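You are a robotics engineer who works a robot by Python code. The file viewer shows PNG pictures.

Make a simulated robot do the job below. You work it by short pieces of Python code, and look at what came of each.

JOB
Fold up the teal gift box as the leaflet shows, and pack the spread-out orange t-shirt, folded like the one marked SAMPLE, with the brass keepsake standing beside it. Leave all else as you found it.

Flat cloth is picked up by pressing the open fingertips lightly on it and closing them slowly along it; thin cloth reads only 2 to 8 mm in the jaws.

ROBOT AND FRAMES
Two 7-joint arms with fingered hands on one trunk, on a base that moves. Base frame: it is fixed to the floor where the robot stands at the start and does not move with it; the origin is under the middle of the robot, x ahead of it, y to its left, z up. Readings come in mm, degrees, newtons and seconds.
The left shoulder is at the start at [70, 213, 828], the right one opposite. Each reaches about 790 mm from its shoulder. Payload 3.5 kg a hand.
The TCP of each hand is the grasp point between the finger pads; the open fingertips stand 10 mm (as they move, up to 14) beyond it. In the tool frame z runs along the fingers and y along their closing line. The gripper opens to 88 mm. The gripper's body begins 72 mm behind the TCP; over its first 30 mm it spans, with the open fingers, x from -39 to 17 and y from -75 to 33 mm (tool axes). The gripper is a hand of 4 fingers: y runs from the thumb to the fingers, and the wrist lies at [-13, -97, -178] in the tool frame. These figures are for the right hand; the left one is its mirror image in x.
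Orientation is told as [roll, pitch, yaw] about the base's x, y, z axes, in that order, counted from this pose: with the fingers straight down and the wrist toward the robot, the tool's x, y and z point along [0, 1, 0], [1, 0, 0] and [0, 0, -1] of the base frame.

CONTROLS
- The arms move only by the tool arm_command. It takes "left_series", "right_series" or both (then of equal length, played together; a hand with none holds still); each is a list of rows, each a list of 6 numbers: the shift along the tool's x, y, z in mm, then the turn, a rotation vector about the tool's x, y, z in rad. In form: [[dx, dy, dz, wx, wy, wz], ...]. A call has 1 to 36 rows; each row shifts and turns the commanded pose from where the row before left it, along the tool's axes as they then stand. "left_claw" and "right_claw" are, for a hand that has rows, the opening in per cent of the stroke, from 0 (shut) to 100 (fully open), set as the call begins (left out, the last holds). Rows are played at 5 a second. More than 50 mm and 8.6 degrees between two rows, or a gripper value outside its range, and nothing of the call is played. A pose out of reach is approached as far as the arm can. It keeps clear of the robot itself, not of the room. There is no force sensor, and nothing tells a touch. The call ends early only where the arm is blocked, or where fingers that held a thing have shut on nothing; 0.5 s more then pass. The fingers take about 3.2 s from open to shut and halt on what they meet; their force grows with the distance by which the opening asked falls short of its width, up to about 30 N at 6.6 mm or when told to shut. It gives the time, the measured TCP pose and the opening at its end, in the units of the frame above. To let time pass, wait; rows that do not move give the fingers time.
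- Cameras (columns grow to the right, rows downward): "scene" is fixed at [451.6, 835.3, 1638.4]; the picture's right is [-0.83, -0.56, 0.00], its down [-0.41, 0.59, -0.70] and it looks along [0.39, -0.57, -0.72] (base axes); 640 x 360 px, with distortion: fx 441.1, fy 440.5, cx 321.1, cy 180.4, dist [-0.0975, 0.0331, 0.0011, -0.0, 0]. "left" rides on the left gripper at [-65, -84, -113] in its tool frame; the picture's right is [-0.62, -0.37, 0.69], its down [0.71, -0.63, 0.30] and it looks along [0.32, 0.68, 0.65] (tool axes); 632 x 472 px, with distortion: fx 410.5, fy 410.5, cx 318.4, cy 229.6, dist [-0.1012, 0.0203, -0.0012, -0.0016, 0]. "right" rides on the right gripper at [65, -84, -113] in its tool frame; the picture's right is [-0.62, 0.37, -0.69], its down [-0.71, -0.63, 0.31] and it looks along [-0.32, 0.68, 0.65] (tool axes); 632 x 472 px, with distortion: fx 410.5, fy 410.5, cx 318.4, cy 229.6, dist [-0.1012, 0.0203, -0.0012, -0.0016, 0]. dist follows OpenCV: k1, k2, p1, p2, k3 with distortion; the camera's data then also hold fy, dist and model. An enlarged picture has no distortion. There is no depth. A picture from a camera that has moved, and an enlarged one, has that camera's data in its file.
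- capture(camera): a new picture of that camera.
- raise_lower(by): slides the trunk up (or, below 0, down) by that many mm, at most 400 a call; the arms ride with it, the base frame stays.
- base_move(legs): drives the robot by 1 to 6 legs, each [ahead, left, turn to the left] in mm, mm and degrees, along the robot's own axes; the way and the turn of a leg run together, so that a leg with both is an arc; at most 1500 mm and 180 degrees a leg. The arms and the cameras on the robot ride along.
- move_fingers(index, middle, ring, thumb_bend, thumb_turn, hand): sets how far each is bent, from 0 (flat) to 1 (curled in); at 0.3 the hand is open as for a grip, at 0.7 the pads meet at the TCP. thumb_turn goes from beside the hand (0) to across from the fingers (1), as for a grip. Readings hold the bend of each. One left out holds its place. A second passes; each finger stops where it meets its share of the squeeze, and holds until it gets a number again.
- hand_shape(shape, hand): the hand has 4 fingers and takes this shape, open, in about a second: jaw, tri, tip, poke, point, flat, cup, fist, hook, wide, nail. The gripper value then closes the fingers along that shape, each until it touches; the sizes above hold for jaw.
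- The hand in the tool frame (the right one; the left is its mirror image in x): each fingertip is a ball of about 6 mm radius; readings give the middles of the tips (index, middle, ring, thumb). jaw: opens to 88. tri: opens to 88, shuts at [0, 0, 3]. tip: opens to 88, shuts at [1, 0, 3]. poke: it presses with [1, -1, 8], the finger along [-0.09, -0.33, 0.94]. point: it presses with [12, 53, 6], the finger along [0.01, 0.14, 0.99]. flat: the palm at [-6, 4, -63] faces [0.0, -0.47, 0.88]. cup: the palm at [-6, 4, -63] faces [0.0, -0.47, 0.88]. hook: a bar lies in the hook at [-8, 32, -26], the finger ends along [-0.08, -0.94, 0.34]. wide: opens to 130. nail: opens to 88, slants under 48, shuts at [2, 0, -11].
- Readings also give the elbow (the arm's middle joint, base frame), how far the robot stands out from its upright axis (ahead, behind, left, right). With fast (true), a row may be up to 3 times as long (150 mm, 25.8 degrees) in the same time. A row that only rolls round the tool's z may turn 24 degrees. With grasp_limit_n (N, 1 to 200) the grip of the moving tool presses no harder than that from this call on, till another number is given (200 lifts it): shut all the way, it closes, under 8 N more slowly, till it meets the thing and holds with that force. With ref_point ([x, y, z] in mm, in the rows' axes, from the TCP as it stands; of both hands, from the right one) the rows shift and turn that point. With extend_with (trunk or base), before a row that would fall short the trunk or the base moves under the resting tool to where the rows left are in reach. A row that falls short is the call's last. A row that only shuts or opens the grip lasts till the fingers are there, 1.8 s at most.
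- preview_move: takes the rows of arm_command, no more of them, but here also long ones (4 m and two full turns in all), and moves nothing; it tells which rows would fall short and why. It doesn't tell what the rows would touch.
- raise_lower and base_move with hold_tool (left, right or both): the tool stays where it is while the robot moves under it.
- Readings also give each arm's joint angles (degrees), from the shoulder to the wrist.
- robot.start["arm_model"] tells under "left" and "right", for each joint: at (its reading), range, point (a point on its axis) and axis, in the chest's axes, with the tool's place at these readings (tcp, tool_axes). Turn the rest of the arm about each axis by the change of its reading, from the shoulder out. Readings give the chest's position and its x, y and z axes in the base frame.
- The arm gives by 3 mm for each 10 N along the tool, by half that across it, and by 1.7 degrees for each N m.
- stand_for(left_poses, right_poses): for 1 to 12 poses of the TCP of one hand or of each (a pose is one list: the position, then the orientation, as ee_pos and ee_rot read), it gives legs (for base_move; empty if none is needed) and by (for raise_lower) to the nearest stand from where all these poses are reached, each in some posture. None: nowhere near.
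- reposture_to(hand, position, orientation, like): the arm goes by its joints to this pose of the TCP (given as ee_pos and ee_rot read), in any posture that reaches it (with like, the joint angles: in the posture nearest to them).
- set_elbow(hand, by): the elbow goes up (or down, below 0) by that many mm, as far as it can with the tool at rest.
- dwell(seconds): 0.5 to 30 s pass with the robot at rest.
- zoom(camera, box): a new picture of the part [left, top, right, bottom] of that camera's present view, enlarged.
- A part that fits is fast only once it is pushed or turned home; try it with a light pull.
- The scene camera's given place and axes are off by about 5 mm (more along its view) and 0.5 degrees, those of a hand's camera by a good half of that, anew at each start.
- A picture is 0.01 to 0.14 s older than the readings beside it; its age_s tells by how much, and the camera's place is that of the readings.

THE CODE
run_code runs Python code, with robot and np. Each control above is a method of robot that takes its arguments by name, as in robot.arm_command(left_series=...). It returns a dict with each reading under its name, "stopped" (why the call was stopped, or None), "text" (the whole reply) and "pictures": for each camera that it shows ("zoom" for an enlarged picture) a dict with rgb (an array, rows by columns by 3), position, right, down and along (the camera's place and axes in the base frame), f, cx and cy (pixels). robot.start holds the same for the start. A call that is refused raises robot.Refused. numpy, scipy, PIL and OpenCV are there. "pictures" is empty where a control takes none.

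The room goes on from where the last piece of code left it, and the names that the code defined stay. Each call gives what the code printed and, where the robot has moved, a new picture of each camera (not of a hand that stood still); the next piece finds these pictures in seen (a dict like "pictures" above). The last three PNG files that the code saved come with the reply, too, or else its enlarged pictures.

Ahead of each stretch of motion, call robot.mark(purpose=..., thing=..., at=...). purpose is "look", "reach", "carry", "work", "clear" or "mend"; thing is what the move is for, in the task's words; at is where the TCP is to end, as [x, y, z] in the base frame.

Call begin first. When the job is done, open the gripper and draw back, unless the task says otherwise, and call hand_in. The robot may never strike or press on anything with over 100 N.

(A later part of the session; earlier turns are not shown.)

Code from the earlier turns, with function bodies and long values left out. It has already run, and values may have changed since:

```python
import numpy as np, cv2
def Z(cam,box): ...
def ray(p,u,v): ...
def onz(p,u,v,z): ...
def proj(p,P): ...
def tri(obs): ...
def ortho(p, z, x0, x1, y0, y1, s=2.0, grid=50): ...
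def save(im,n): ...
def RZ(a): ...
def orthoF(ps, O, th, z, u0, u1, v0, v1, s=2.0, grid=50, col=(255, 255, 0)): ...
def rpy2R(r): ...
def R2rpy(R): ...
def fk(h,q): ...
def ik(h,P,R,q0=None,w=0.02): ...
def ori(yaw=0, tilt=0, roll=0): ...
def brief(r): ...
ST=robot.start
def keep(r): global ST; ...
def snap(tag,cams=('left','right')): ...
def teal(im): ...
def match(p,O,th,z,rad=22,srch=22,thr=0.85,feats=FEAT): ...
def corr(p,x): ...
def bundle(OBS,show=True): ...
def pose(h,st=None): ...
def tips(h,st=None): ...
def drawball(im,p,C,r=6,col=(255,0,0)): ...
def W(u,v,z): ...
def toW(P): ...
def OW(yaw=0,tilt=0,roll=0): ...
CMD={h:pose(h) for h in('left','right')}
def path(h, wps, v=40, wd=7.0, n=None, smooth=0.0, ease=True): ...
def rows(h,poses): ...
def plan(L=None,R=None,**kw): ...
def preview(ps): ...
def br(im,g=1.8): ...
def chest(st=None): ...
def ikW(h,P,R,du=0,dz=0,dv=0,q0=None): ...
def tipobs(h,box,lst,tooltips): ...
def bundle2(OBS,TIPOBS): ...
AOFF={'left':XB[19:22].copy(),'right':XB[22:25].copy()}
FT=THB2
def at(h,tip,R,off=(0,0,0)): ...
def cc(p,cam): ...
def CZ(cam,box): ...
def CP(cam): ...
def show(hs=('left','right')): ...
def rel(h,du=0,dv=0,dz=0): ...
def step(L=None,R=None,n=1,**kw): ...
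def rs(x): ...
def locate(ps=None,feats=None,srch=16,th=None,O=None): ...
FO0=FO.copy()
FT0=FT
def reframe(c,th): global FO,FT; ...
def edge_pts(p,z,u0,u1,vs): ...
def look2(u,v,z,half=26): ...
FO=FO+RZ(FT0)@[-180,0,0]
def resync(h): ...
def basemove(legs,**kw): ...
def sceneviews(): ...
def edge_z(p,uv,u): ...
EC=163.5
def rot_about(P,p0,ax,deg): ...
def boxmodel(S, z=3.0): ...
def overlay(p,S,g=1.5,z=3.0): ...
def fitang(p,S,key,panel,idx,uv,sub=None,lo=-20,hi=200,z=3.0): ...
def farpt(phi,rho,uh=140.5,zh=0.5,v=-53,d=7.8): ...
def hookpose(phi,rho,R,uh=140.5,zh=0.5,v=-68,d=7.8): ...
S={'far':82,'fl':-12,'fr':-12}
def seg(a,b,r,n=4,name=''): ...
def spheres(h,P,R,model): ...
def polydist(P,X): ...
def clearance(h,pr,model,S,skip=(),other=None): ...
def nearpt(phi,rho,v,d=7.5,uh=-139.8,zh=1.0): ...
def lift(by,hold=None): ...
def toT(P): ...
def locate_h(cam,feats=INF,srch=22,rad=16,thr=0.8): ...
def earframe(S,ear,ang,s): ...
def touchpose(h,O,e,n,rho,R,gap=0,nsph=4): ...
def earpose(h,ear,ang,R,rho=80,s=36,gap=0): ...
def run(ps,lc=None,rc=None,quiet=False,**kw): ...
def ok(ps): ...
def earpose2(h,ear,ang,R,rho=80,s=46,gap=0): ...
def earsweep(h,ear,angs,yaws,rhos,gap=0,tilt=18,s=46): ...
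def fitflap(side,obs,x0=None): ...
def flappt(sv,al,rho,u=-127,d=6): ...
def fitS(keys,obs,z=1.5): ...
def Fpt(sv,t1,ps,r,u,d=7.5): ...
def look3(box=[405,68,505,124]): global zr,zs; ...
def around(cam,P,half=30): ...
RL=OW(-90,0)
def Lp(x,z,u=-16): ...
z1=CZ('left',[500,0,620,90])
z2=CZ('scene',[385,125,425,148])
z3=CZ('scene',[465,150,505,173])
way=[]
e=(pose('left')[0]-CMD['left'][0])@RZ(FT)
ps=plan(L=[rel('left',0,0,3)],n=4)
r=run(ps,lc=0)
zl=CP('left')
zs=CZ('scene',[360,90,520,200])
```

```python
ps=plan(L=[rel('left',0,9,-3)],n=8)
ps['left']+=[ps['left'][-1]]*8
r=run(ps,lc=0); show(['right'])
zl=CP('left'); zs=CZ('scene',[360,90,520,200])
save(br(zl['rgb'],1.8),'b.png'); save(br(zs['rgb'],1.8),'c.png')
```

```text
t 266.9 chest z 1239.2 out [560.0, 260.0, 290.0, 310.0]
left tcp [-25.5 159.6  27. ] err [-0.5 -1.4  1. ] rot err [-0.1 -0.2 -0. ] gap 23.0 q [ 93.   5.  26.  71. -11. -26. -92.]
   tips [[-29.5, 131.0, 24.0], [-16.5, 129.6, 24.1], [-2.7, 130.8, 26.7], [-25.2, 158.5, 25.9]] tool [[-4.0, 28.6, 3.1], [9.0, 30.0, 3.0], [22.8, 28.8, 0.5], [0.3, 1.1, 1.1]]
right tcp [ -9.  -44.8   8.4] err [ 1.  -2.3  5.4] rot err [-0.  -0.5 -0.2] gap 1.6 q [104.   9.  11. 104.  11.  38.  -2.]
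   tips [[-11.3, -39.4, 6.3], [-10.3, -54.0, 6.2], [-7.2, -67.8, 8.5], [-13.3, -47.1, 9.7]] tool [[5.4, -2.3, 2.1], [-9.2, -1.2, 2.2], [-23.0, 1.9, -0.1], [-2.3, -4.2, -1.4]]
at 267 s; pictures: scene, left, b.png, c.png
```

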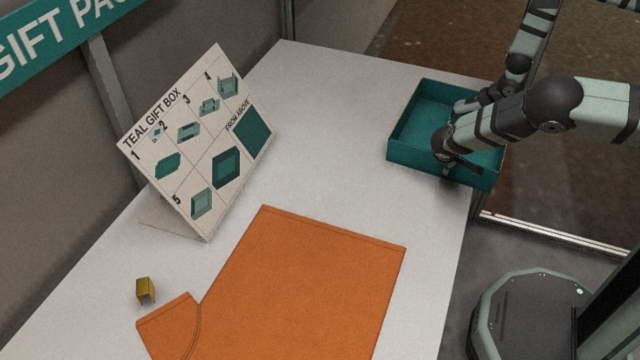

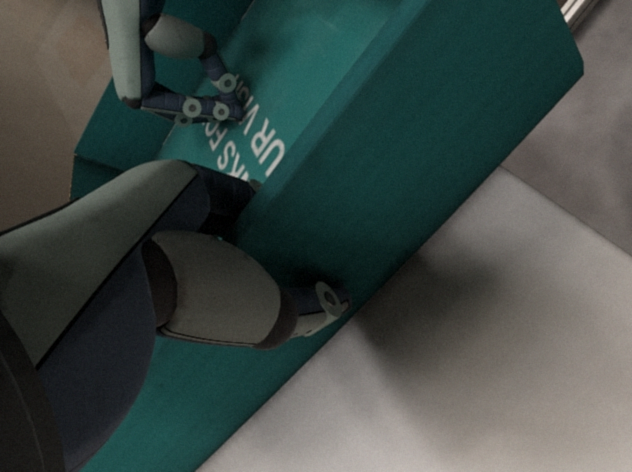

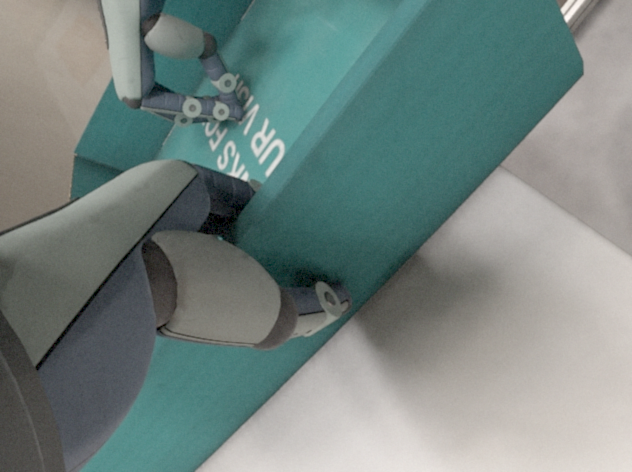

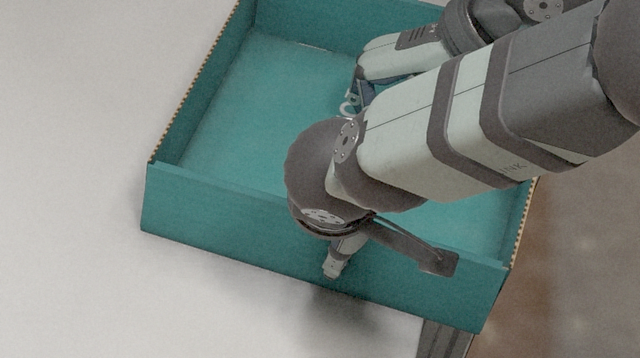

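```python
ps=plan(L=[at('left',(-25,145,26),RL)],n=6)
r=run(ps,lc=32)
ps={'left':[CMD['left']]*16}
r=run(ps,lc=0); show(['right'])
zl=CP('left'); zs=CZ('scene',[360,90,520,200])
save(br(zl['rgb'],1.8),'b.png'); save(br(zs['rgb'],1.8),'c.png')
```

```text
t 268.6 chest z 1239.2 out [560.0, 260.0, 280.0, 310.0]
left tcp [-24.5 150.2  25. ] err [ 0.5  5.2 -1. ] rot err [ 0.5 -0.1  0.4] gap 30.1 q [ 93.   3.  27.  70. -10. -26. -91.]
   tips [[-28.5, 120.1, 22.0], [-15.3, 119.0, 21.7], [-1.6, 120.1, 24.7], [-25.6, 160.3, 22.7]] tool [[-4.2, 30.1, 2.8], [9.0, 31.3, 3.1], [22.7, 30.3, 0.1], [-1.1, -10.1, 2.4]]
t 272.0 chest z 1239.3 out [560.0, 260.0, 280.0, 310.0]
left tcp [-24.3 149.5  24.2] err [ 0.7  4.5 -1.8] rot err [ 0.4 -0.1  0.3] gap 23.4 q [ 92.   3.  27.  70. -10. -26. -91.]
   tips [[-28.1, 123.4, 20.0], [-15.6, 123.3, 22.2], [-0.4, 123.9, 23.8], [-25.7, 153.9, 23.2]] tool [[-4.0, 26.1, 4.0], [8.6, 26.2, 1.9], [23.8, 25.7, 0.3], [-1.4, -4.4, 1.1]]
right tcp [ -9.  -44.6   8.4] err [ 1.  -2.1  5.4] rot err [-0.2 -0.5 -0.2] gap 1.6 q [104.   9.  11. 104.  11.  38.  -2.]
   tips [[-11.3, -39.2, 6.2], [-9.3, -54.2, 6.6], [-7.2, -67.6, 8.6], [-13.9, -47.6, 10.3]] tool [[5.4, -2.3, 2.1], [-9.6, -0.3, 1.8], [-23.0, 1.9, -0.1], [-3.0, -4.9, -1.9]]
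at 272 s; pictures: scene, left, b.png, c.png
```

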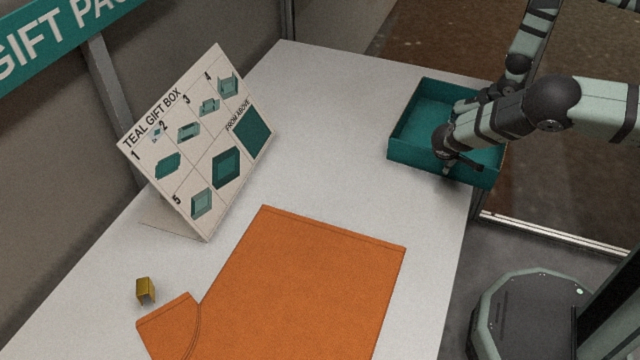

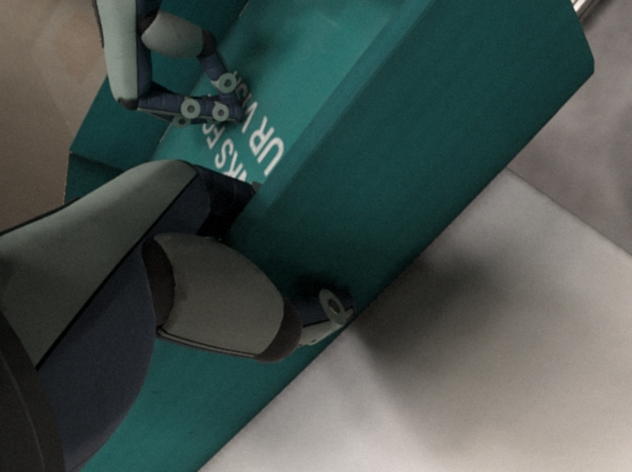

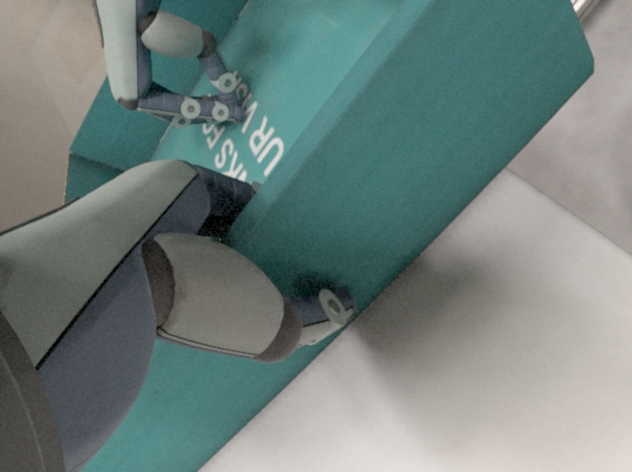

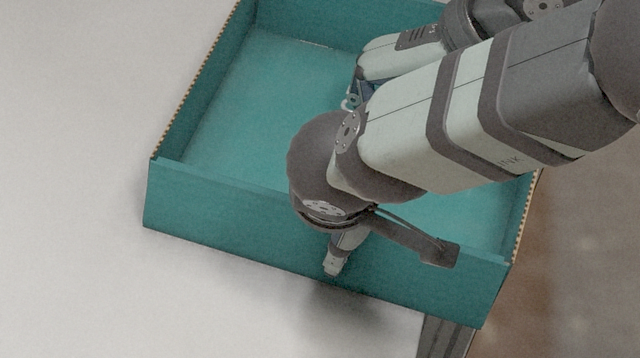

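```python
z1=CZ('left',[130,140,330,290]); z2=CZ('scene',[385,122,425,145]); z3=CZ('scene',[462,150,502,173]); z4=CZ('left',[330,0,530,150])
save(br(z1['rgb'],2.6),'a.png'); save(np.vstack([br(z2['rgb'],2.0),br(z3['rgb'],2.0)]),'b.png'); save(br(z4['rgb'],2.2),'c.png')
print(ST['left_bend'] if 'left_bend' in ST else None, ST['left_shape'] if 'left_shape' in ST else None)
```

```text
[0.52, 0.52, 0.53, 0.73, 1.0] jaw
at 272 s; pictures: a.png, b.png, c.png
```

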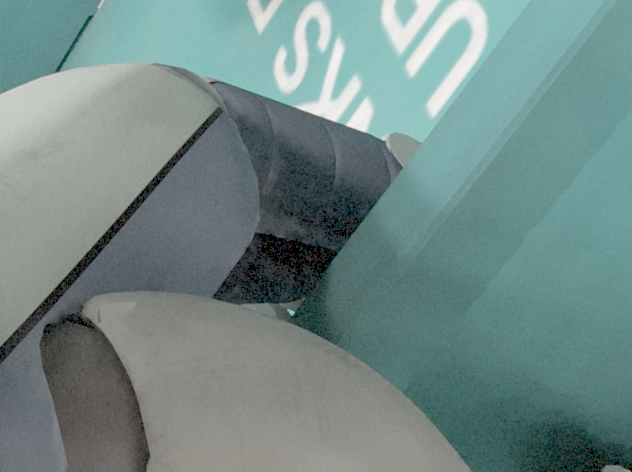

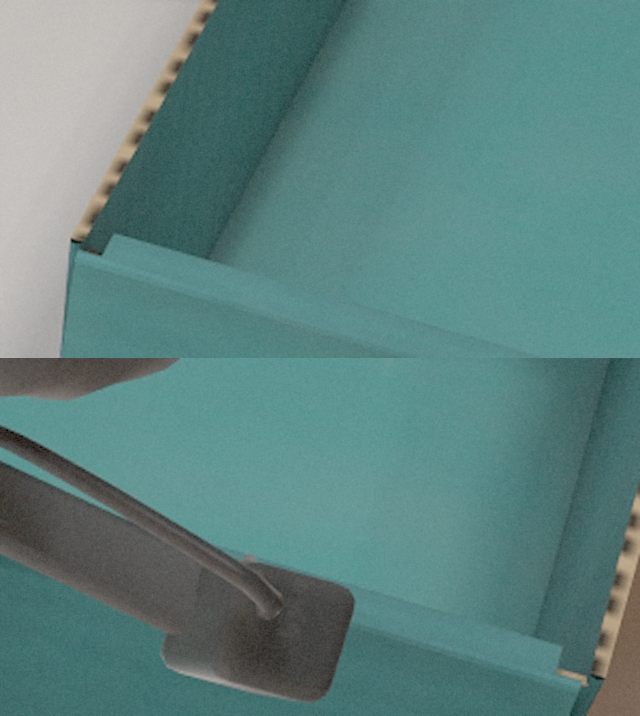

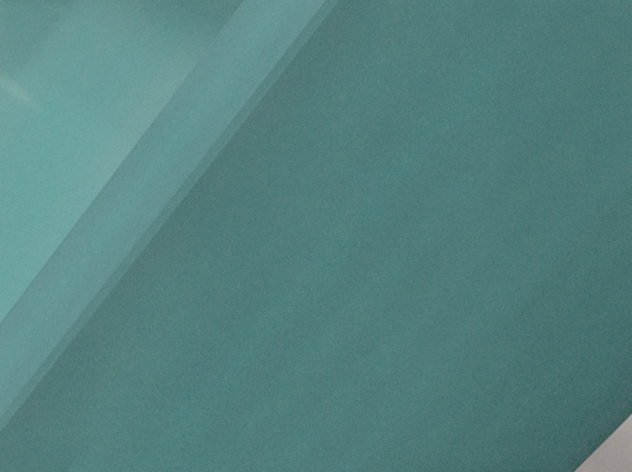

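```python
res=locate_h('right',srch=26); 
zt=CZ('scene',[370,60,530,200])
c1=[toW(onz(zs,143,226,FO[2])),toW(onz(zs,482,329,FO[2]))]; print(np.round(c1,1))
if res: reframe(*res)
S['L']=(90,84,84); S['fl']=S['nl']=90
save(overlay(zt,S,1.8,1.5),'a.png'); save(overlay(CP('right'),S,1.8,1.5),'b.png'); show()
```

```text
right n 5 shift (-0.1-12.2j) turn 0.02 res 0.88
[[ 142.1  149.7    0. ]
 [-142.5  149.2    0. ]]
left tcp [-24.2 161.6  24.2] err [ 0.7  4.5 -1.8] rot err [ 0.4 -0.1  0.3] gap 23.4 q [ 92.   3.  27.  70. -10. -26. -91.]
   tips [[-28.0, 135.5, 20.0], [-15.4, 135.5, 22.2], [-0.3, 136.0, 23.8], [-25.6, 166.0, 23.2]] tool [[-4.0, 26.1, 4.0], [8.6, 26.2, 1.9], [23.8, 25.7, 0.3], [-1.4, -4.4, 1.1]]
right tcp [ -9.  -32.4   8.4] err [ 1.  -2.1  5.4] rot err [-0.2 -0.5 -0.2] gap 1.6 q [104.   9.  11. 104.  11.  38.  -2.]
   tips [[-11.2, -27.0, 6.2], [-9.3, -42.0, 6.6], [-7.2, -55.4, 8.6], [-13.9, -35.4, 10.3]] tool [[5.4, -2.3, 2.1], [-9.6, -0.3, 1.8], [-23.0, 1.9, -0.1], [-3.0, -4.9, -1.9]]
at 272 s; pictures: a.png, b.png
```

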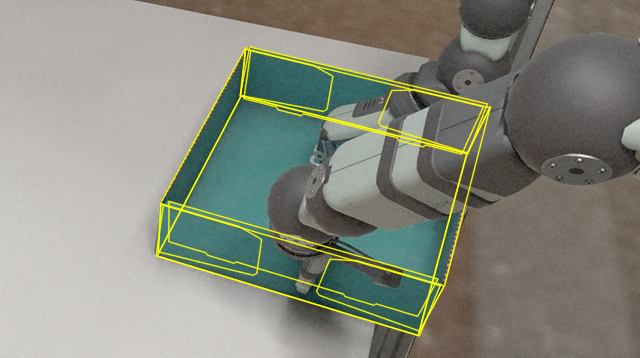

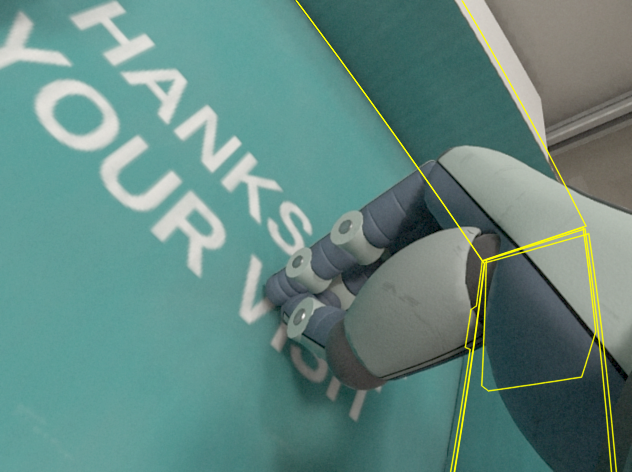

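```python
robot.mark(purpose='reach',thing='right wall of the teal gift box',at=W(-25,-161,42).tolist())
Rj=OW(-89,0)
ps=plan(L=[rel('left',0,5,0)],R=[at('right',(-10,-36,50),OW(-10,0)),at('right',(-15,-75,108),OW(-45,0)),at('right',(-25,-161,108),Rj),at('right',(-25,-161,42),Rj)],v=18,wd=8,smooth=0.7)
print(len(ps['right']))
if ok(ps): r=run(ps,rc=45)
save(overlay(CP('right'),S,1.8,1.5),'a.png')
```

```text
18
t 276.8 chest z 1238.2 out [560.0, 260.0, 280.0, 380.0]
left tcp [-24.1 161.6  25.5] err [ 0.8 -0.6 -0.5] rot err [ 0.2 -0.1  0.1] gap 17.3 q [ 93.   4.  27.  71. -11. -25. -91.]
   tips [[-28.1, 138.9, 21.4], [-14.0, 137.2, 23.1], [-0.9, 139.2, 25.2], [-25.3, 159.2, 24.4]] tool [[-4.1, 22.7, 4.0], [10.0, 24.4, 2.4], [23.1, 22.4, 0.3], [-1.2, 2.4, 1.1]]
right tcp [ -25.3 -162.2   42.4] err [-0.3 -1.2  0.4] rot err [ 0.1 -0.2  0.1] gap 40.3 q [102.  12.  23.  88.  62.  -4.  74.]
   tips [[-18.8, -186.3, 39.2], [-33.9, -188.6, 39.2], [-48.0, -188.6, 42.4], [-24.9, -135.4, 40.2]] tool [[6.1, 24.3, 3.2], [-9.1, 26.3, 3.1], [-23.2, 26.0, -0.1], [0.9, -26.8, 2.2]]
at 277 s; pictures: scene, right, left, a.png
```

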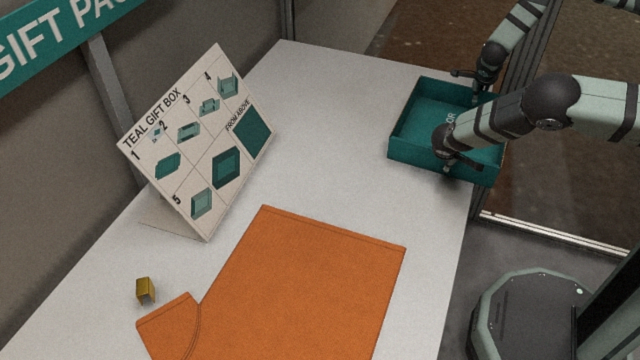

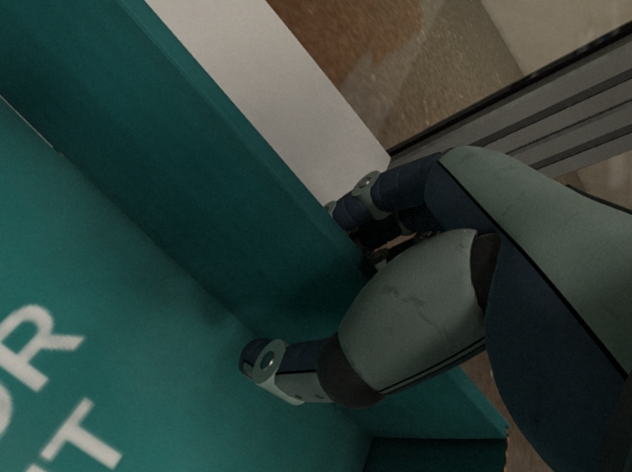

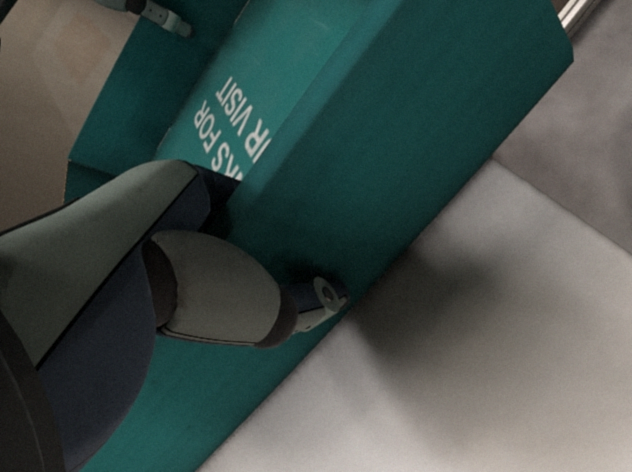

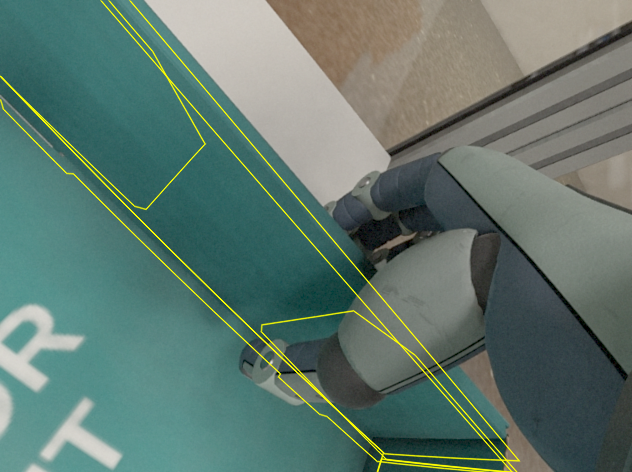

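```python
ps=plan(R=[rel('right',0,-4,0)],n=3); ps['right']+=[ps['right'][-1]]*5
r=run(ps,rc=0); show(['left'])
robot.mark(purpose='work',thing='left inner wall of the teal gift box',at=W(-25,168,26).tolist())
ps=plan(L=[rel('left',0,11,0)],n=8); ps['left']+=[ps['left'][-1]]*3
r=run(ps); show(['right'])
z2=CZ('scene',[385,120,425,143]); z3=CZ('scene',[462,148,502,171])
save(np.vstack([br(z2['rgb'],2.0),br(z3['rgb'],2.0)]),'b.png')
```

```text
t 278.9 chest z 1238.2 out [560.0, 260.0, 280.0, 380.0]
right tcp [ -25.9 -165.8   42.2] err [-0.9 -0.8  0.2] rot err [ 0.1 -0.1  0.1] gap 9.3 q [102.  13.  23.  88.  62.  -4.  74.]
   tips [[-21.0, -178.6, 38.6], [-34.9, -178.9, 38.5], [-47.8, -180.3, 40.7], [-25.4, -157.6, 39.3]] tool [[4.7, 12.9, 3.6], [-9.2, 12.9, 3.6], [-22.2, 14.1, 1.4], [0.7, -8.2, 2.9]]
left tcp [-24.3 162.2  25.2] err [ 0.6 -0.  -0.8] rot err [ 0.2 -0.1  0.2] gap 12.2 q [ 93.   4.  27.  71. -11. -25. -91.]
   tips [[-29.6, 142.1, 21.9], [-15.4, 141.0, 23.0], [-1.8, 142.4, 26.8], [-25.3, 156.6, 25.4]] tool [[-5.4, 20.1, 3.2], [8.8, 21.2, 2.2], [22.4, 19.8, -1.6], [-1.0, 5.6, -0.2]]
t 281.3 chest z 1238.2 out [560.0, 260.0, 290.0, 370.0]
left tcp [-25.1 168.8  26.2] err [-0.2 -4.4  0.2] rot err [-0.1 -0.1 -0.3] gap 9.6 q [ 93.   5.  26.  72. -12. -26. -92.]
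   tips [[-28.4, 147.5, 23.7], [-17.0, 147.0, 23.3], [-1.9, 147.8, 26.1], [-24.4, 162.7, 25.3]] tool [[-3.2, 21.3, 2.6], [8.2, 21.7, 3.0], [23.3, 20.8, 0.2], [0.7, 6.1, 0.9]]
right tcp [ -25.1 -161.6   41.4] err [-0.1  3.4 -0.6] rot err [ 0.5 -0.3  0.4] gap 7.0 q [102.  12.  23.  88.  62.  -4.  74.]
   tips [[-21.3, -171.7, 38.5], [-33.4, -173.2, 39.1], [-47.7, -173.0, 42.1], [-25.4, -155.5, 38.7]] tool [[3.6, 10.2, 2.8], [-8.5, 11.4, 2.1], [-22.8, 10.9, -0.9], [-0.1, -6.1, 2.7]]
at 281 s; pictures: scene, right, left, b.png
```

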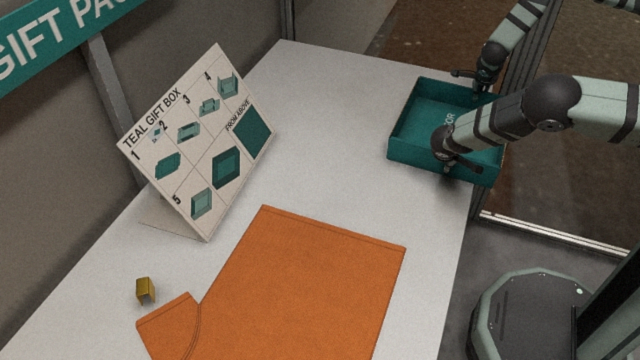

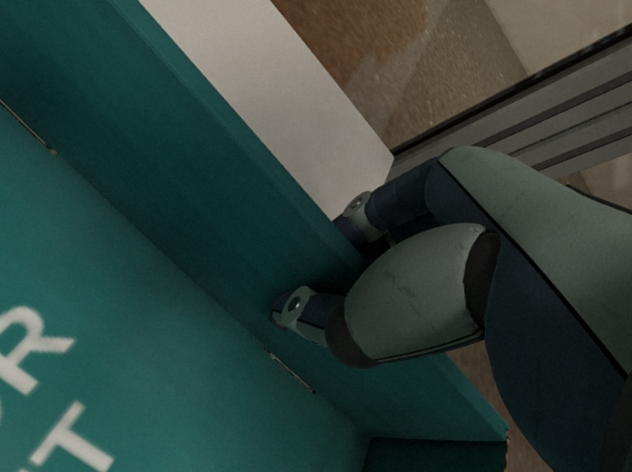

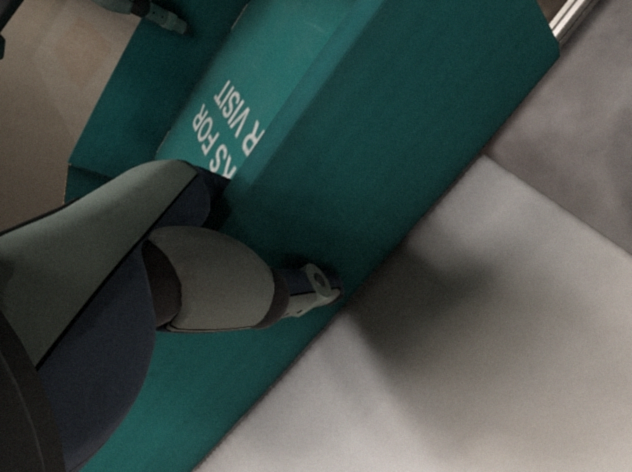

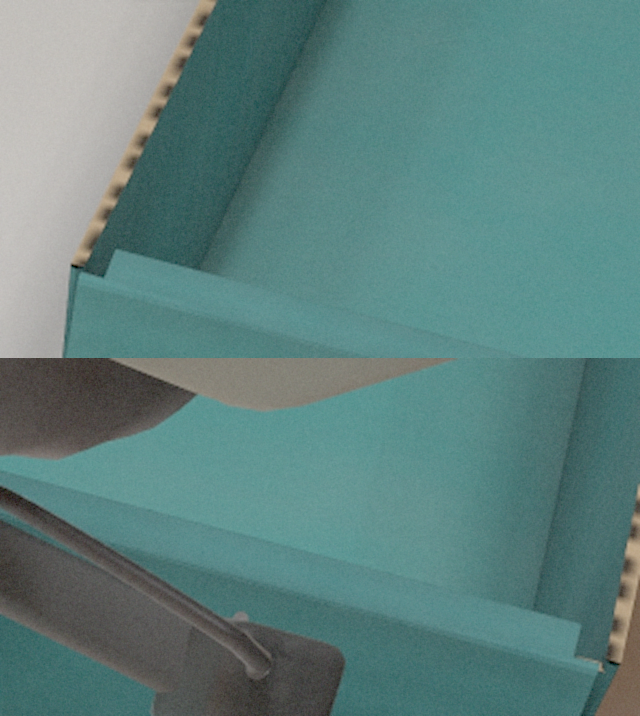

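```python
b0=[z2,z3]
P,R=CMD['left']; c=toW(P+AOFF['left'])
ps=plan(L=[at('left',c+[0,-5,-7],OW(-90,-3))],n=5); ps['left']+=[ps['left'][-1]]*2
r=run(ps); show(['right'])
z2=CZ('scene',[385,120,425,143]); z3=CZ('scene',[462,148,502,171])
save(np.vstack([np.hstack([br(b0[0]['rgb'],2.0)[180:,:320],br(z2['rgb'],2.0)[180:,:320]]),np.hstack([br(b0[1]['rgb'],2.0)[180:,320:],br(z3['rgb'],2.0)[180:,320:]])]),'b.png')
zl=around('left',W(-120,160,72),25); save(br(zl['rgb'],2.0),'a.png')
```

```text
t 282.8 chest z 1238.4 out [560.0, 260.0, 280.0, 370.0]
left tcp [-24.4 166.3  23.2] err [ 0.5 -1.8  4.2] rot err [-0.5 -0.4 -0.2] gap 9.3 q [ 94.   2.  26.  71.  -9. -25. -91.]
   tips [[-27.8, 145.5, 20.1], [-15.3, 145.5, 19.7], [-1.7, 146.8, 23.9], [-24.6, 161.7, 22.5]] tool [[-3.3, 21.0, 2.2], [9.2, 20.9, 2.7], [22.8, 19.4, -1.4], [-0.2, 4.7, 0.5]]
right tcp [ -26.2 -162.9   41.8] err [-1.2  2.1 -0.2] rot err [ 0.3 -0.3  0.3] gap 6.7 q [102.  12.  23.  88.  62.  -4.  74.]
   tips [[-22.3, -173.0, 38.9], [-34.4, -174.4, 39.6], [-50.2, -174.4, 43.2], [-26.4, -156.7, 39.1]] tool [[3.6, 10.2, 2.8], [-8.5, 11.4, 2.1], [-24.3, 11.0, -1.6], [-0.1, -6.1, 2.7]]
at 283 s; pictures: scene, left, b.png, a.png
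```

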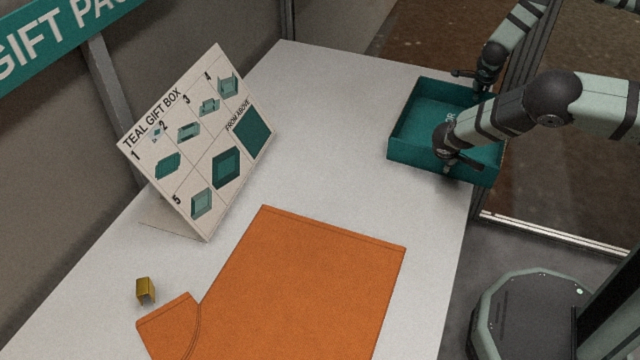

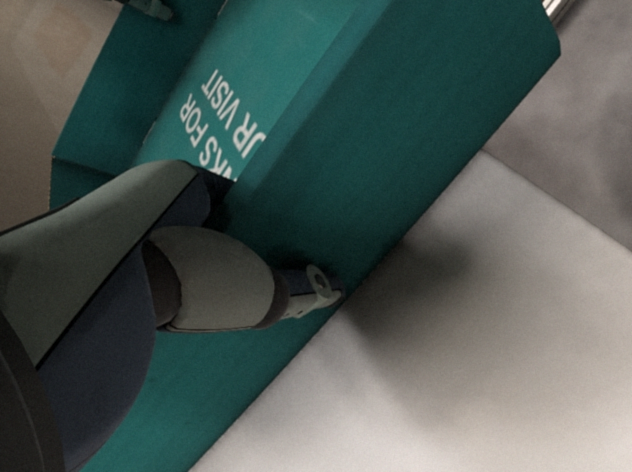

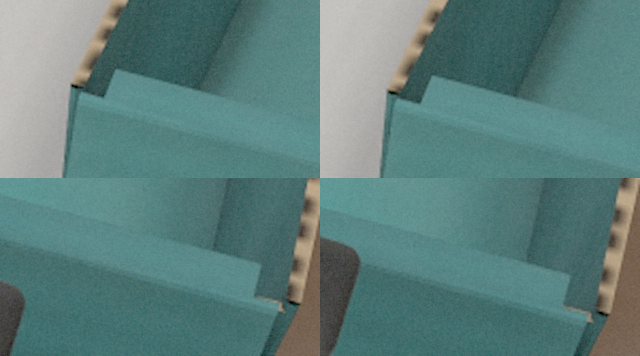

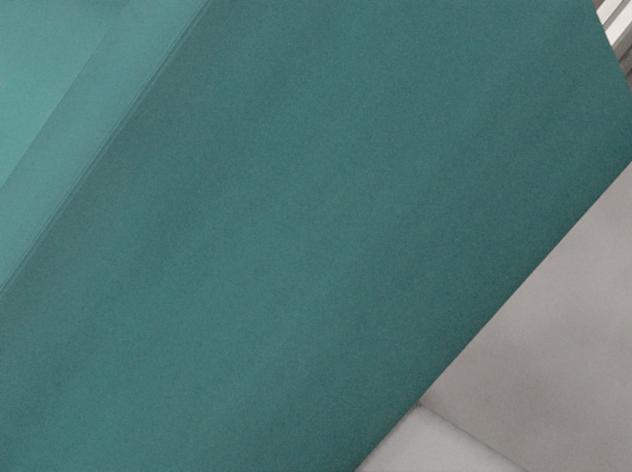

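```python
res=locate_h('left',srch=16); res2=locate_h('right',srch=16)
zs=CZ('scene',[360,90,520,200]); zt=CZ('scene',[370,60,530,200])
show()
reframe(0-3.5j,0)
save(overlay(zt,S,1.8,1.5),'a.png')
print(toT(FO).round(1),np.degrees(FT-FT0).round(2))
FOn=FO0+RZ(FT0)@[-30,20,0]; FTn=FT0
def moved(h,s,dz):
    P,R=CMD[h]; Rd=RZ((FTn-FT)*s)
    return (FO+(FOn-FO)*s+Rd@(P+AOFF[h]-FO)-AOFF[h]+[0,0,dz],Rd@R)
ps=plan(L=[moved('left',0,14),moved('left',0.5,18),moved('left',1,14),moved('left',1,3)],R=[moved('right',0,10),moved('right',0.5,14),moved('right',1,10),moved('right',1,-1)],v=14,smooth=0.5)
print(len(ps['left']),ok(ps))
```

```text
left n 6 shift (1.2-10.4j) turn 2.09 res 0.82
right few 0
left tcp [-24.4 166.3  23.2] err [ 0.5 -1.8  4.2] rot err [-0.5 -0.4 -0.2] gap 9.3 q [ 94.   2.  26.  71.  -9. -25. -91.]
   tips [[-27.8, 145.5, 20.1], [-15.3, 145.5, 19.7], [-1.7, 146.8, 23.9], [-24.6, 161.7, 22.5]] tool [[-3.3, 21.0, 2.2], [9.2, 20.9, 2.7], [22.8, 19.4, -1.4], [-0.2, 4.7, 0.5]]
right tcp [ -26.2 -162.9   41.8] err [-1.2  2.1 -0.2] rot err [ 0.3 -0.3  0.3] gap 6.7 q [102.  12.  23.  88.  62.  -4.  74.]
   tips [[-22.3, -173.0, 38.9], [-34.4, -174.4, 39.6], [-50.2, -174.4, 43.2], [-26.4, -156.7, 39.1]] tool [[3.6, 10.2, 2.8], [-8.5, 11.4, 2.1], [-24.3, 11.0, -1.6], [-0.1, -6.1, 2.7]]
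[-189.6  -17.8    0. ] -3.62
left hand would fall short: row 11, 12, 13, 14, 15 (row 11: the arm is stretched; short by 7.0 mm and 0.0 degrees; the last pose is in reach with the trunk moved by -200.0 mm; with extend_with the robot looks for a place from which the rows are in reach)
left fingertips at the last pose, as now bent (base frame): [[775.0, 35.0, 816.0], [786.0, 38.0, 815.0], [800.0, 42.0, 819.0], [774.0, 51.0, 818.0]]
right fingertips at the last pose, as now bent (base frame): [[853.0, -284.0, 844.0], [842.0, -287.0, 845.0], [826.0, -291.0, 848.0], [845.0, -269.0, 845.0]]
16 False
at 283 s; pictures: scene, a.png
```

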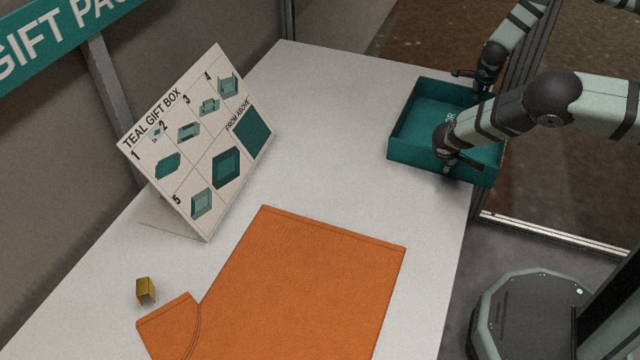

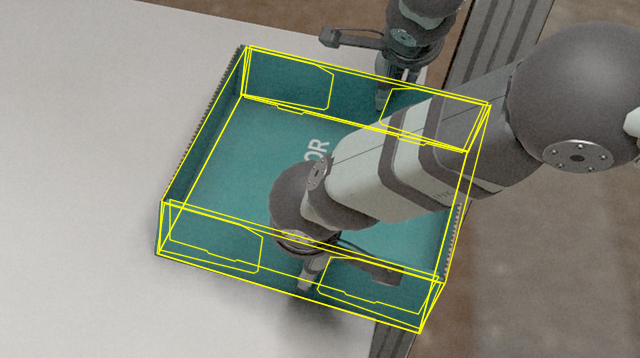

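```python
robot.mark(purpose='carry',thing='teal gift box',at=(FOn+RZ(FT0)@[-25,165,26]).tolist())
dth=FT0-FT
def turned(h,dz,dv):
    P,R=CMD[h]; Rd=RZ(dth)
    return (FO+Rd@(P+AOFF[h]+RZ(FT)@[0,dv,0]-FO)-AOFF[h]+[0,0,dz],Rd@R)
ps=plan(L=[turned('left',4.2+16,-2)],R=[turned('right',16,2)],n=5)
if ok(ps):
    r=run(ps)
    c0,A0=chest(); d=A0.T@(FOn-FO); print(d)
    FT=FT+dth
    r=basemove([[float(d[0]),float(d[1]),0]])
    c1,A1=chest(); da=np.arctan2(A1[1,0],A1[0,0])-np.arctan2(A0[1,0],A0[0,0])
    FO=RZ(da)@(FO-[c0[0],c0[1],0])+[c1[0],c1[1],0]; FT+=da
    show(); print(toT(FO).round(1),np.degrees(FT-FT0).round(2))
    if not r['stopped']:
        ps=plan(L=[rel('left',0,0,-17)],R=[rel('right',0,0,-17)],n=5); r=run(ps)
zt=CZ('scene',[310,45,470,185]); save(overlay(zt,S,1.8,1.5),'a.png')
```

```text
t 284.4 chest z 1239.0 out [560.0, 260.0, 290.0, 380.0]
left tcp [-35.5 166.9  38.7] err [ 0.  -0.8 -0.5] rot err [0.2 0.1 0.1] gap 9.3 q [ 97.   4.  29.  79.  -5. -20. -89.]
   tips [[-37.5, 145.9, 35.4], [-25.0, 146.9, 34.8], [-11.5, 149.0, 39.0], [-35.4, 162.3, 38.0]] tool [[-3.3, 21.0, 2.2], [9.2, 20.9, 2.7], [22.8, 19.4, -1.4], [-0.2, 4.7, 0.5]]
right tcp [ -15.1 -161.4   57.7] err [-0.3 -0.6 -0.3] rot err [ 0.2 -0.3 -0.1] gap 6.7 q [104.  13.  22.  89.  61.  -3.  70.]
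   tips [[-10.7, -171.3, 54.9], [-22.7, -173.4, 55.5], [-39.1, -175.8, 57.3], [-15.7, -155.3, 55.0]] tool [[3.6, 10.2, 2.8], [-8.5, 11.4, 2.1], [-25.0, 12.4, 0.2], [-0.1, -6.1, 2.7]]
[159.88816113  36.54059905   0.6480456 ]
stopped None chest in table frame [-532.1  185.8  437. ] 0.48
left tcp [-24.8 168.7  38.1] err [ 0.1 -1.  -1.1] rot err [0.2 0.1 0. ] gap 9.3 q [ 97.   4.  29.  79.  -5. -20. -89.]
   tips [[-28.1, 147.8, 34.8], [-15.6, 148.0, 34.2], [-2.0, 149.2, 38.4], [-25.0, 164.0, 37.4]] tool [[-3.3, 21.0, 2.2], [9.2, 20.9, 2.7], [22.8, 19.4, -1.4], [-0.2, 4.7, 0.5]]
right tcp [ -25.8 -160.3   57.9] err [-0.8 -0.8 -0.1] rot err [ 0.2 -0.3 -0.1] gap 6.7 q [104.  13.  22.  89.  61.  -3.  70.]
   tips [[-22.0, -170.4, 55.1], [-34.1, -171.8, 55.7], [-49.0, -172.3, 57.7], [-26.0, -154.2, 55.2]] tool [[3.6, 10.2, 2.8], [-8.5, 11.4, 2.1], [-23.4, 11.6, 0.0], [-0.1, -6.1, 2.7]]
[-29.9  20.9   0. ] 0.04
t 288.6 chest z 1239.3 out [560.0, 260.0, 280.0, 370.0]
left tcp [-24.5 168.6  23.8] err [ 0.4 -1.1  1.6] rot err [ 0.1  0.1 -0.2] gap 9.0 q [ 95.   4.  28.  76.  -6. -20. -90.]
   tips [[-29.7, 149.4, 20.7], [-15.5, 148.9, 20.6], [-1.7, 149.1, 24.1], [-24.7, 165.2, 22.5]] tool [[-5.1, 19.4, 2.1], [9.1, 19.8, 2.1], [22.8, 19.4, -1.4], [-0.2, 3.5, 1.1]]
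right tcp [ -25.5 -159.7   41.6] err [-0.5 -0.2  0.6] rot err [ 0.1 -0.3 -0.1] gap 7.0 q [102.  12.  22.  87.  60.  -3.  70.]
   tips [[-21.7, -169.8, 38.8], [-33.2, -170.2, 38.8], [-48.8, -171.8, 41.5], [-26.2, -154.4, 41.0]] tool [[3.6, 10.2, 2.8], [-7.9, 10.4, 2.7], [-23.5, 11.8, -0.1], [-0.7, -5.3, 0.6]]
at 289 s; pictures: scene, right, left, a.png
```

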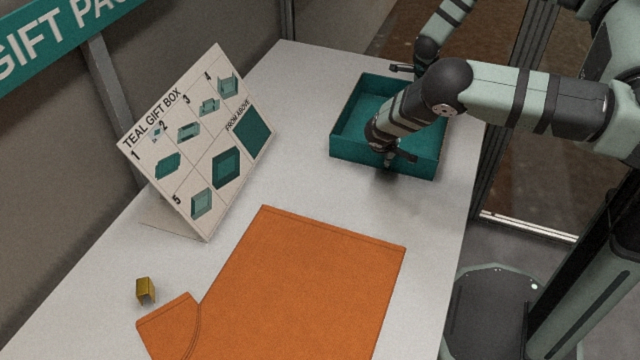

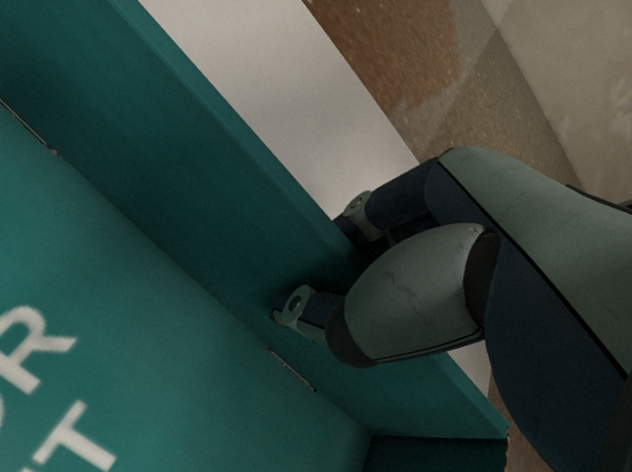

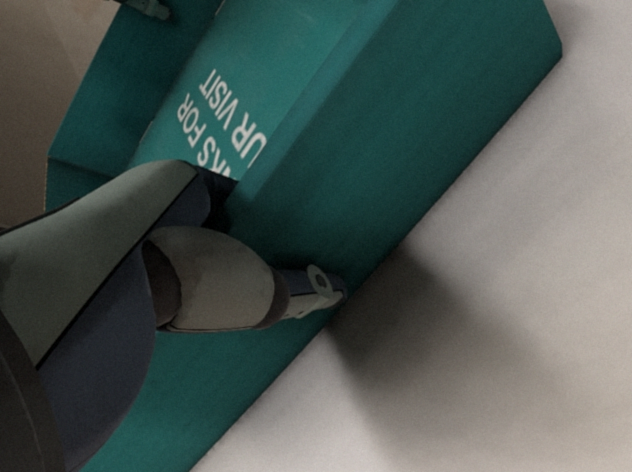

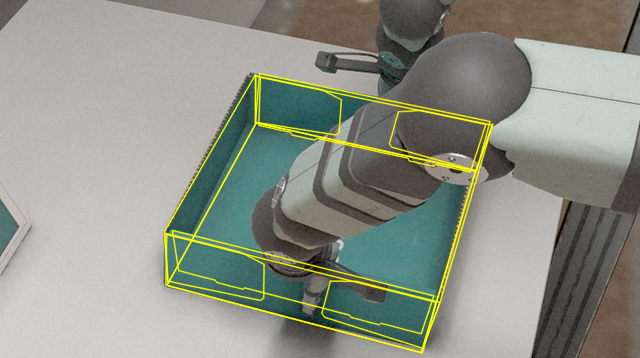

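```python
robot.mark(purpose='clear',thing='teal gift box',at=W(-25,157,100).tolist())
ps=plan(L=[rel('left',0,-6,3)],R=[rel('right',0,0,2)],n=7)
r=run(ps,lc=62,rc=62)
z2=around('scene',W(130,160,72),28); zl=CP('left')
save(br(z2['rgb'],2.0),'a.png'); save(overlay(zl,S,1.8,1.5),'b.png')
```

```text
t 292.6 chest z 1239.1 out [560.0, 260.0, 280.0, 390.0]
left tcp [-24.7 163.   24. ] err [ 0.2 -0.7 -1.2] rot err [0.3 0.2 0. ] gap 54.7 q [ 95.   3.  28.  76.  -6. -20. -89.]
   tips [[-29.0, 129.2, 17.5], [-16.3, 130.4, 18.9], [-2.2, 128.8, 22.3], [-24.2, 196.9, 24.0]] tool [[-4.3, 34.1, 4.6], [8.4, 32.9, 3.2], [22.5, 34.3, -0.3], [0.5, -33.8, 2.0]]
right tcp [ -24.9 -159.2   42.5] err [ 0.1  0.3 -0.5] rot err [ 0.2 -0.3 -0.2] gap 54.7 q [102.  12.  22.  87.  60.  -3.  71.]
   tips [[-19.5, -191.6, 39.5], [-33.4, -192.5, 38.9], [-47.3, -193.0, 42.3], [-25.0, -125.4, 40.7]] tool [[5.0, 32.5, 2.9], [-9.0, 33.2, 3.4], [-22.8, 33.5, -0.1], [0.4, -33.8, 1.9]]
at 293 s; pictures: scene, right, left, a.png, b.png
```

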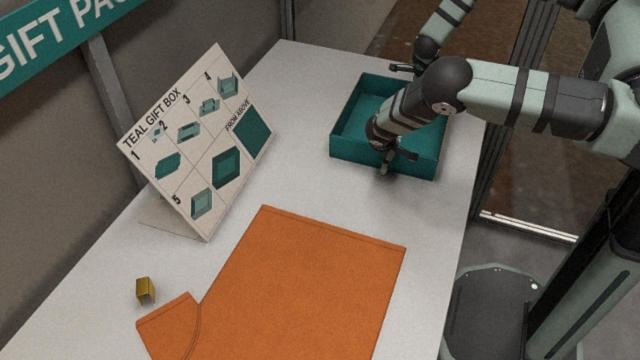

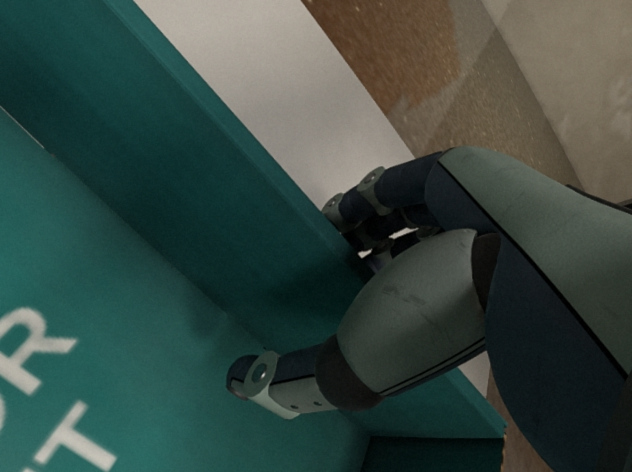

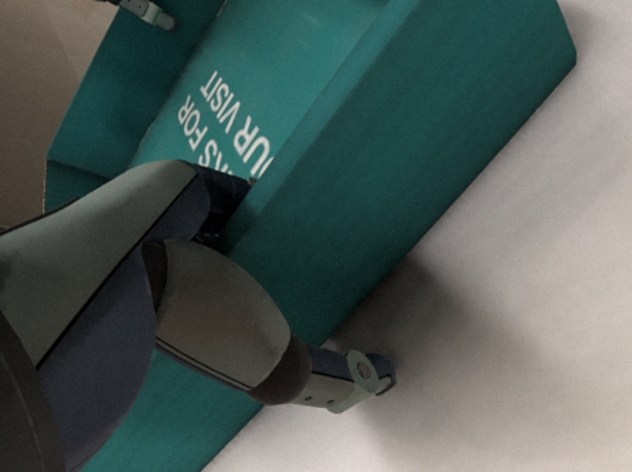

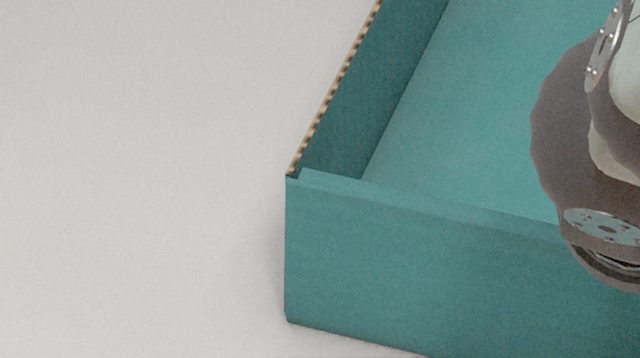

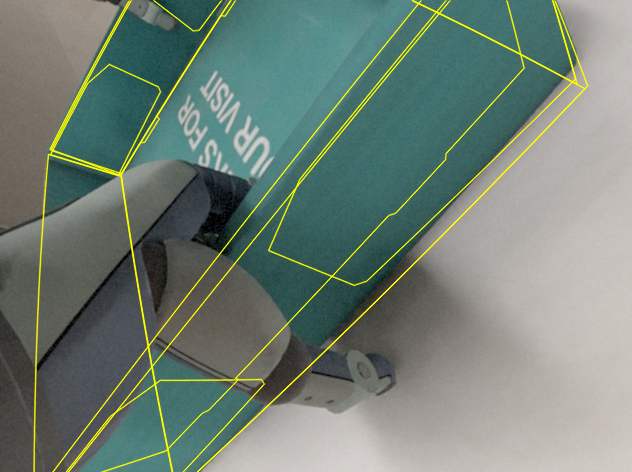

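```python
reframe(0-4j,0)
robot.mark(purpose='clear',thing='teal gift box',at=W(-10,130,170).tolist())
ps=plan(L=[at('left',(-25,162,105),RL),at('left',(-15,135,150),OW(-45,0)),at('left',(-5,125,170),OW(0,0))],R=[at('right',(-25,-157,105),Rj),at('right',(-15,-150,150),OW(-45,0)),at('right',(-5,-140,170),OW(0,0))],v=20,wd=8,smooth=0.7)
print(len(ps['left']))
if ok(ps): r=run(ps)
zl=CP('left'); za=around('left',W(75,156,3),25); zb=around('left',W(-75,156,3),25)
save(overlay(zl,S,1.8,1.5),'a.png'); save(br(za['rgb'],2.2),'b.png'); save(br(zb['rgb'],2.2),'c.png')
```

```text
18
t 296.7 chest z 1238.4 out [560.0, 260.0, 270.0, 470.0]
left tcp [ -4.8 123.3 168.1] err [ 0.2 -1.7 -1.9] rot err [0.2 0.4 0. ] gap 54.7 q [115. -10.  53.  95.  56.  14.  14.]
   tips [[29.2, 119.0, 163.3], [28.0, 131.7, 164.7], [29.5, 145.8, 168.3], [-38.7, 123.8, 166.4]] tool [[-4.3, 34.1, 4.6], [8.4, 32.9, 3.2], [22.5, 34.3, -0.3], [0.5, -33.8, 2.0]]
right tcp [  -6.1 -140.6  170.6] err [-1.1 -0.6  0.6] rot err [ 0.2 -0.4 -0.3] gap 54.7 q [139.  38.   3. 117.  11.  17. -33.]
   tips [[26.5, -135.7, 167.9], [27.1, -149.7, 167.4], [27.3, -163.5, 170.8], [-39.8, -140.0, 168.4]] tool [[5.0, 32.5, 2.9], [-9.0, 33.2, 3.4], [-22.8, 33.5, -0.1], [0.4, -33.8, 1.9]]
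at 297 s; pictures: scene, right, left, a.png, b.png, c.png
```

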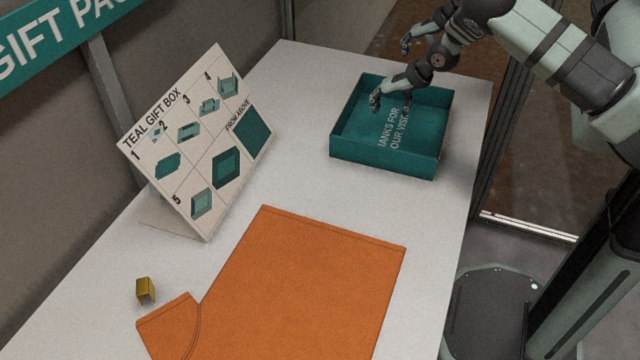

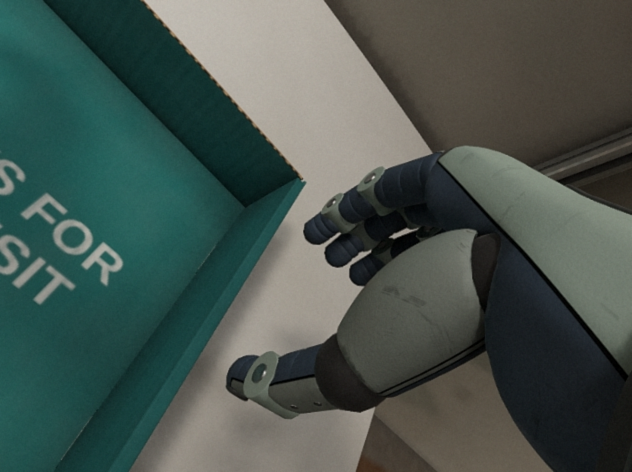

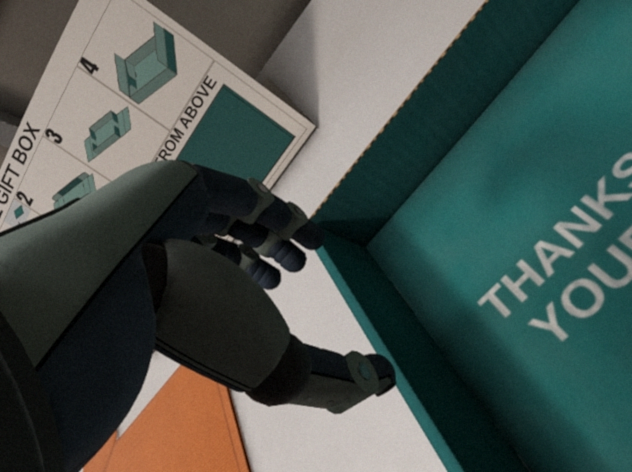

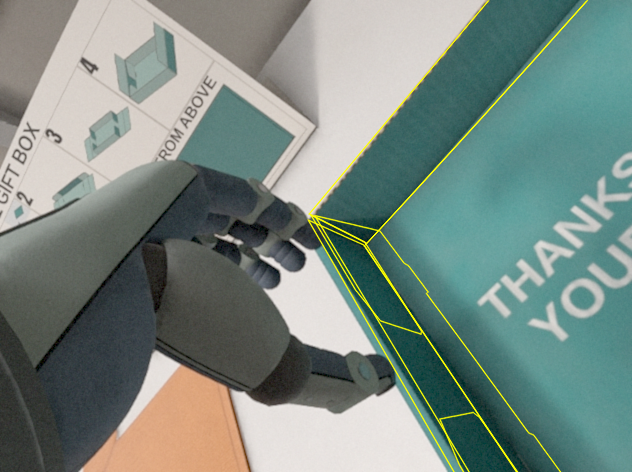

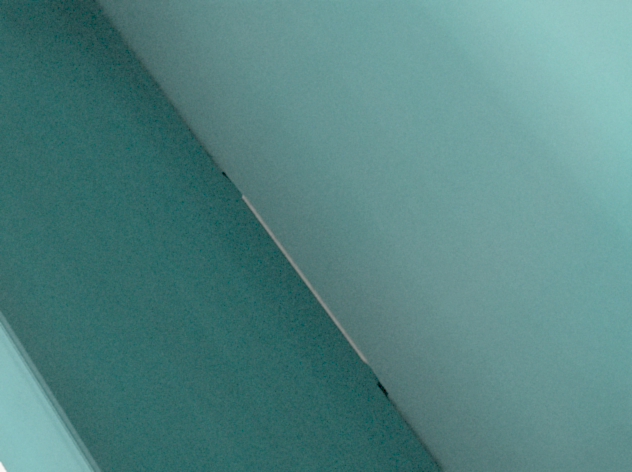

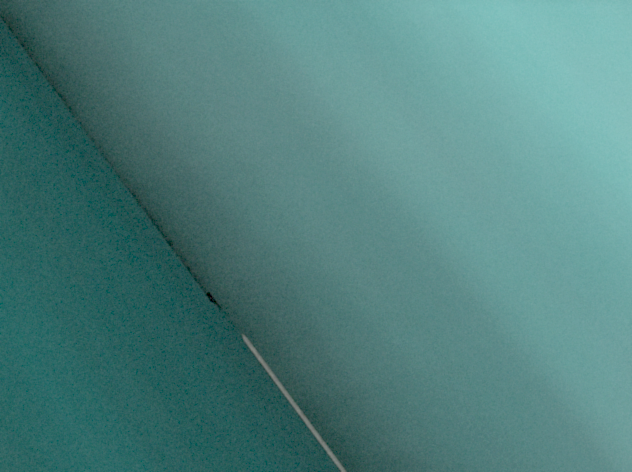

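```python
S['L']=(90,90,90)
za=around('left',W(88,156,3),10); zb=around('right',W(88,-156,3),10)
save(np.hstack([br(za['rgb'],2.4),br(zb['rgb'],2.4)[:,::-1]]),'a.png')
sc=[CP('scene')]+[CZ('scene',[x,y,x+160,y+90]) for x in (110,260) for y in (190,270)]
im=orthoF(sc,FO0[:2],FT0,FO0[2],-300,420,150,950,1.2); save(im,'b.png')
zl=CZ('scene',[110,35,290,245]); save(br(zl['rgb'],1.2),'c.png')
```

```text
at 297 s; pictures: a.png, b.png, c.png
```

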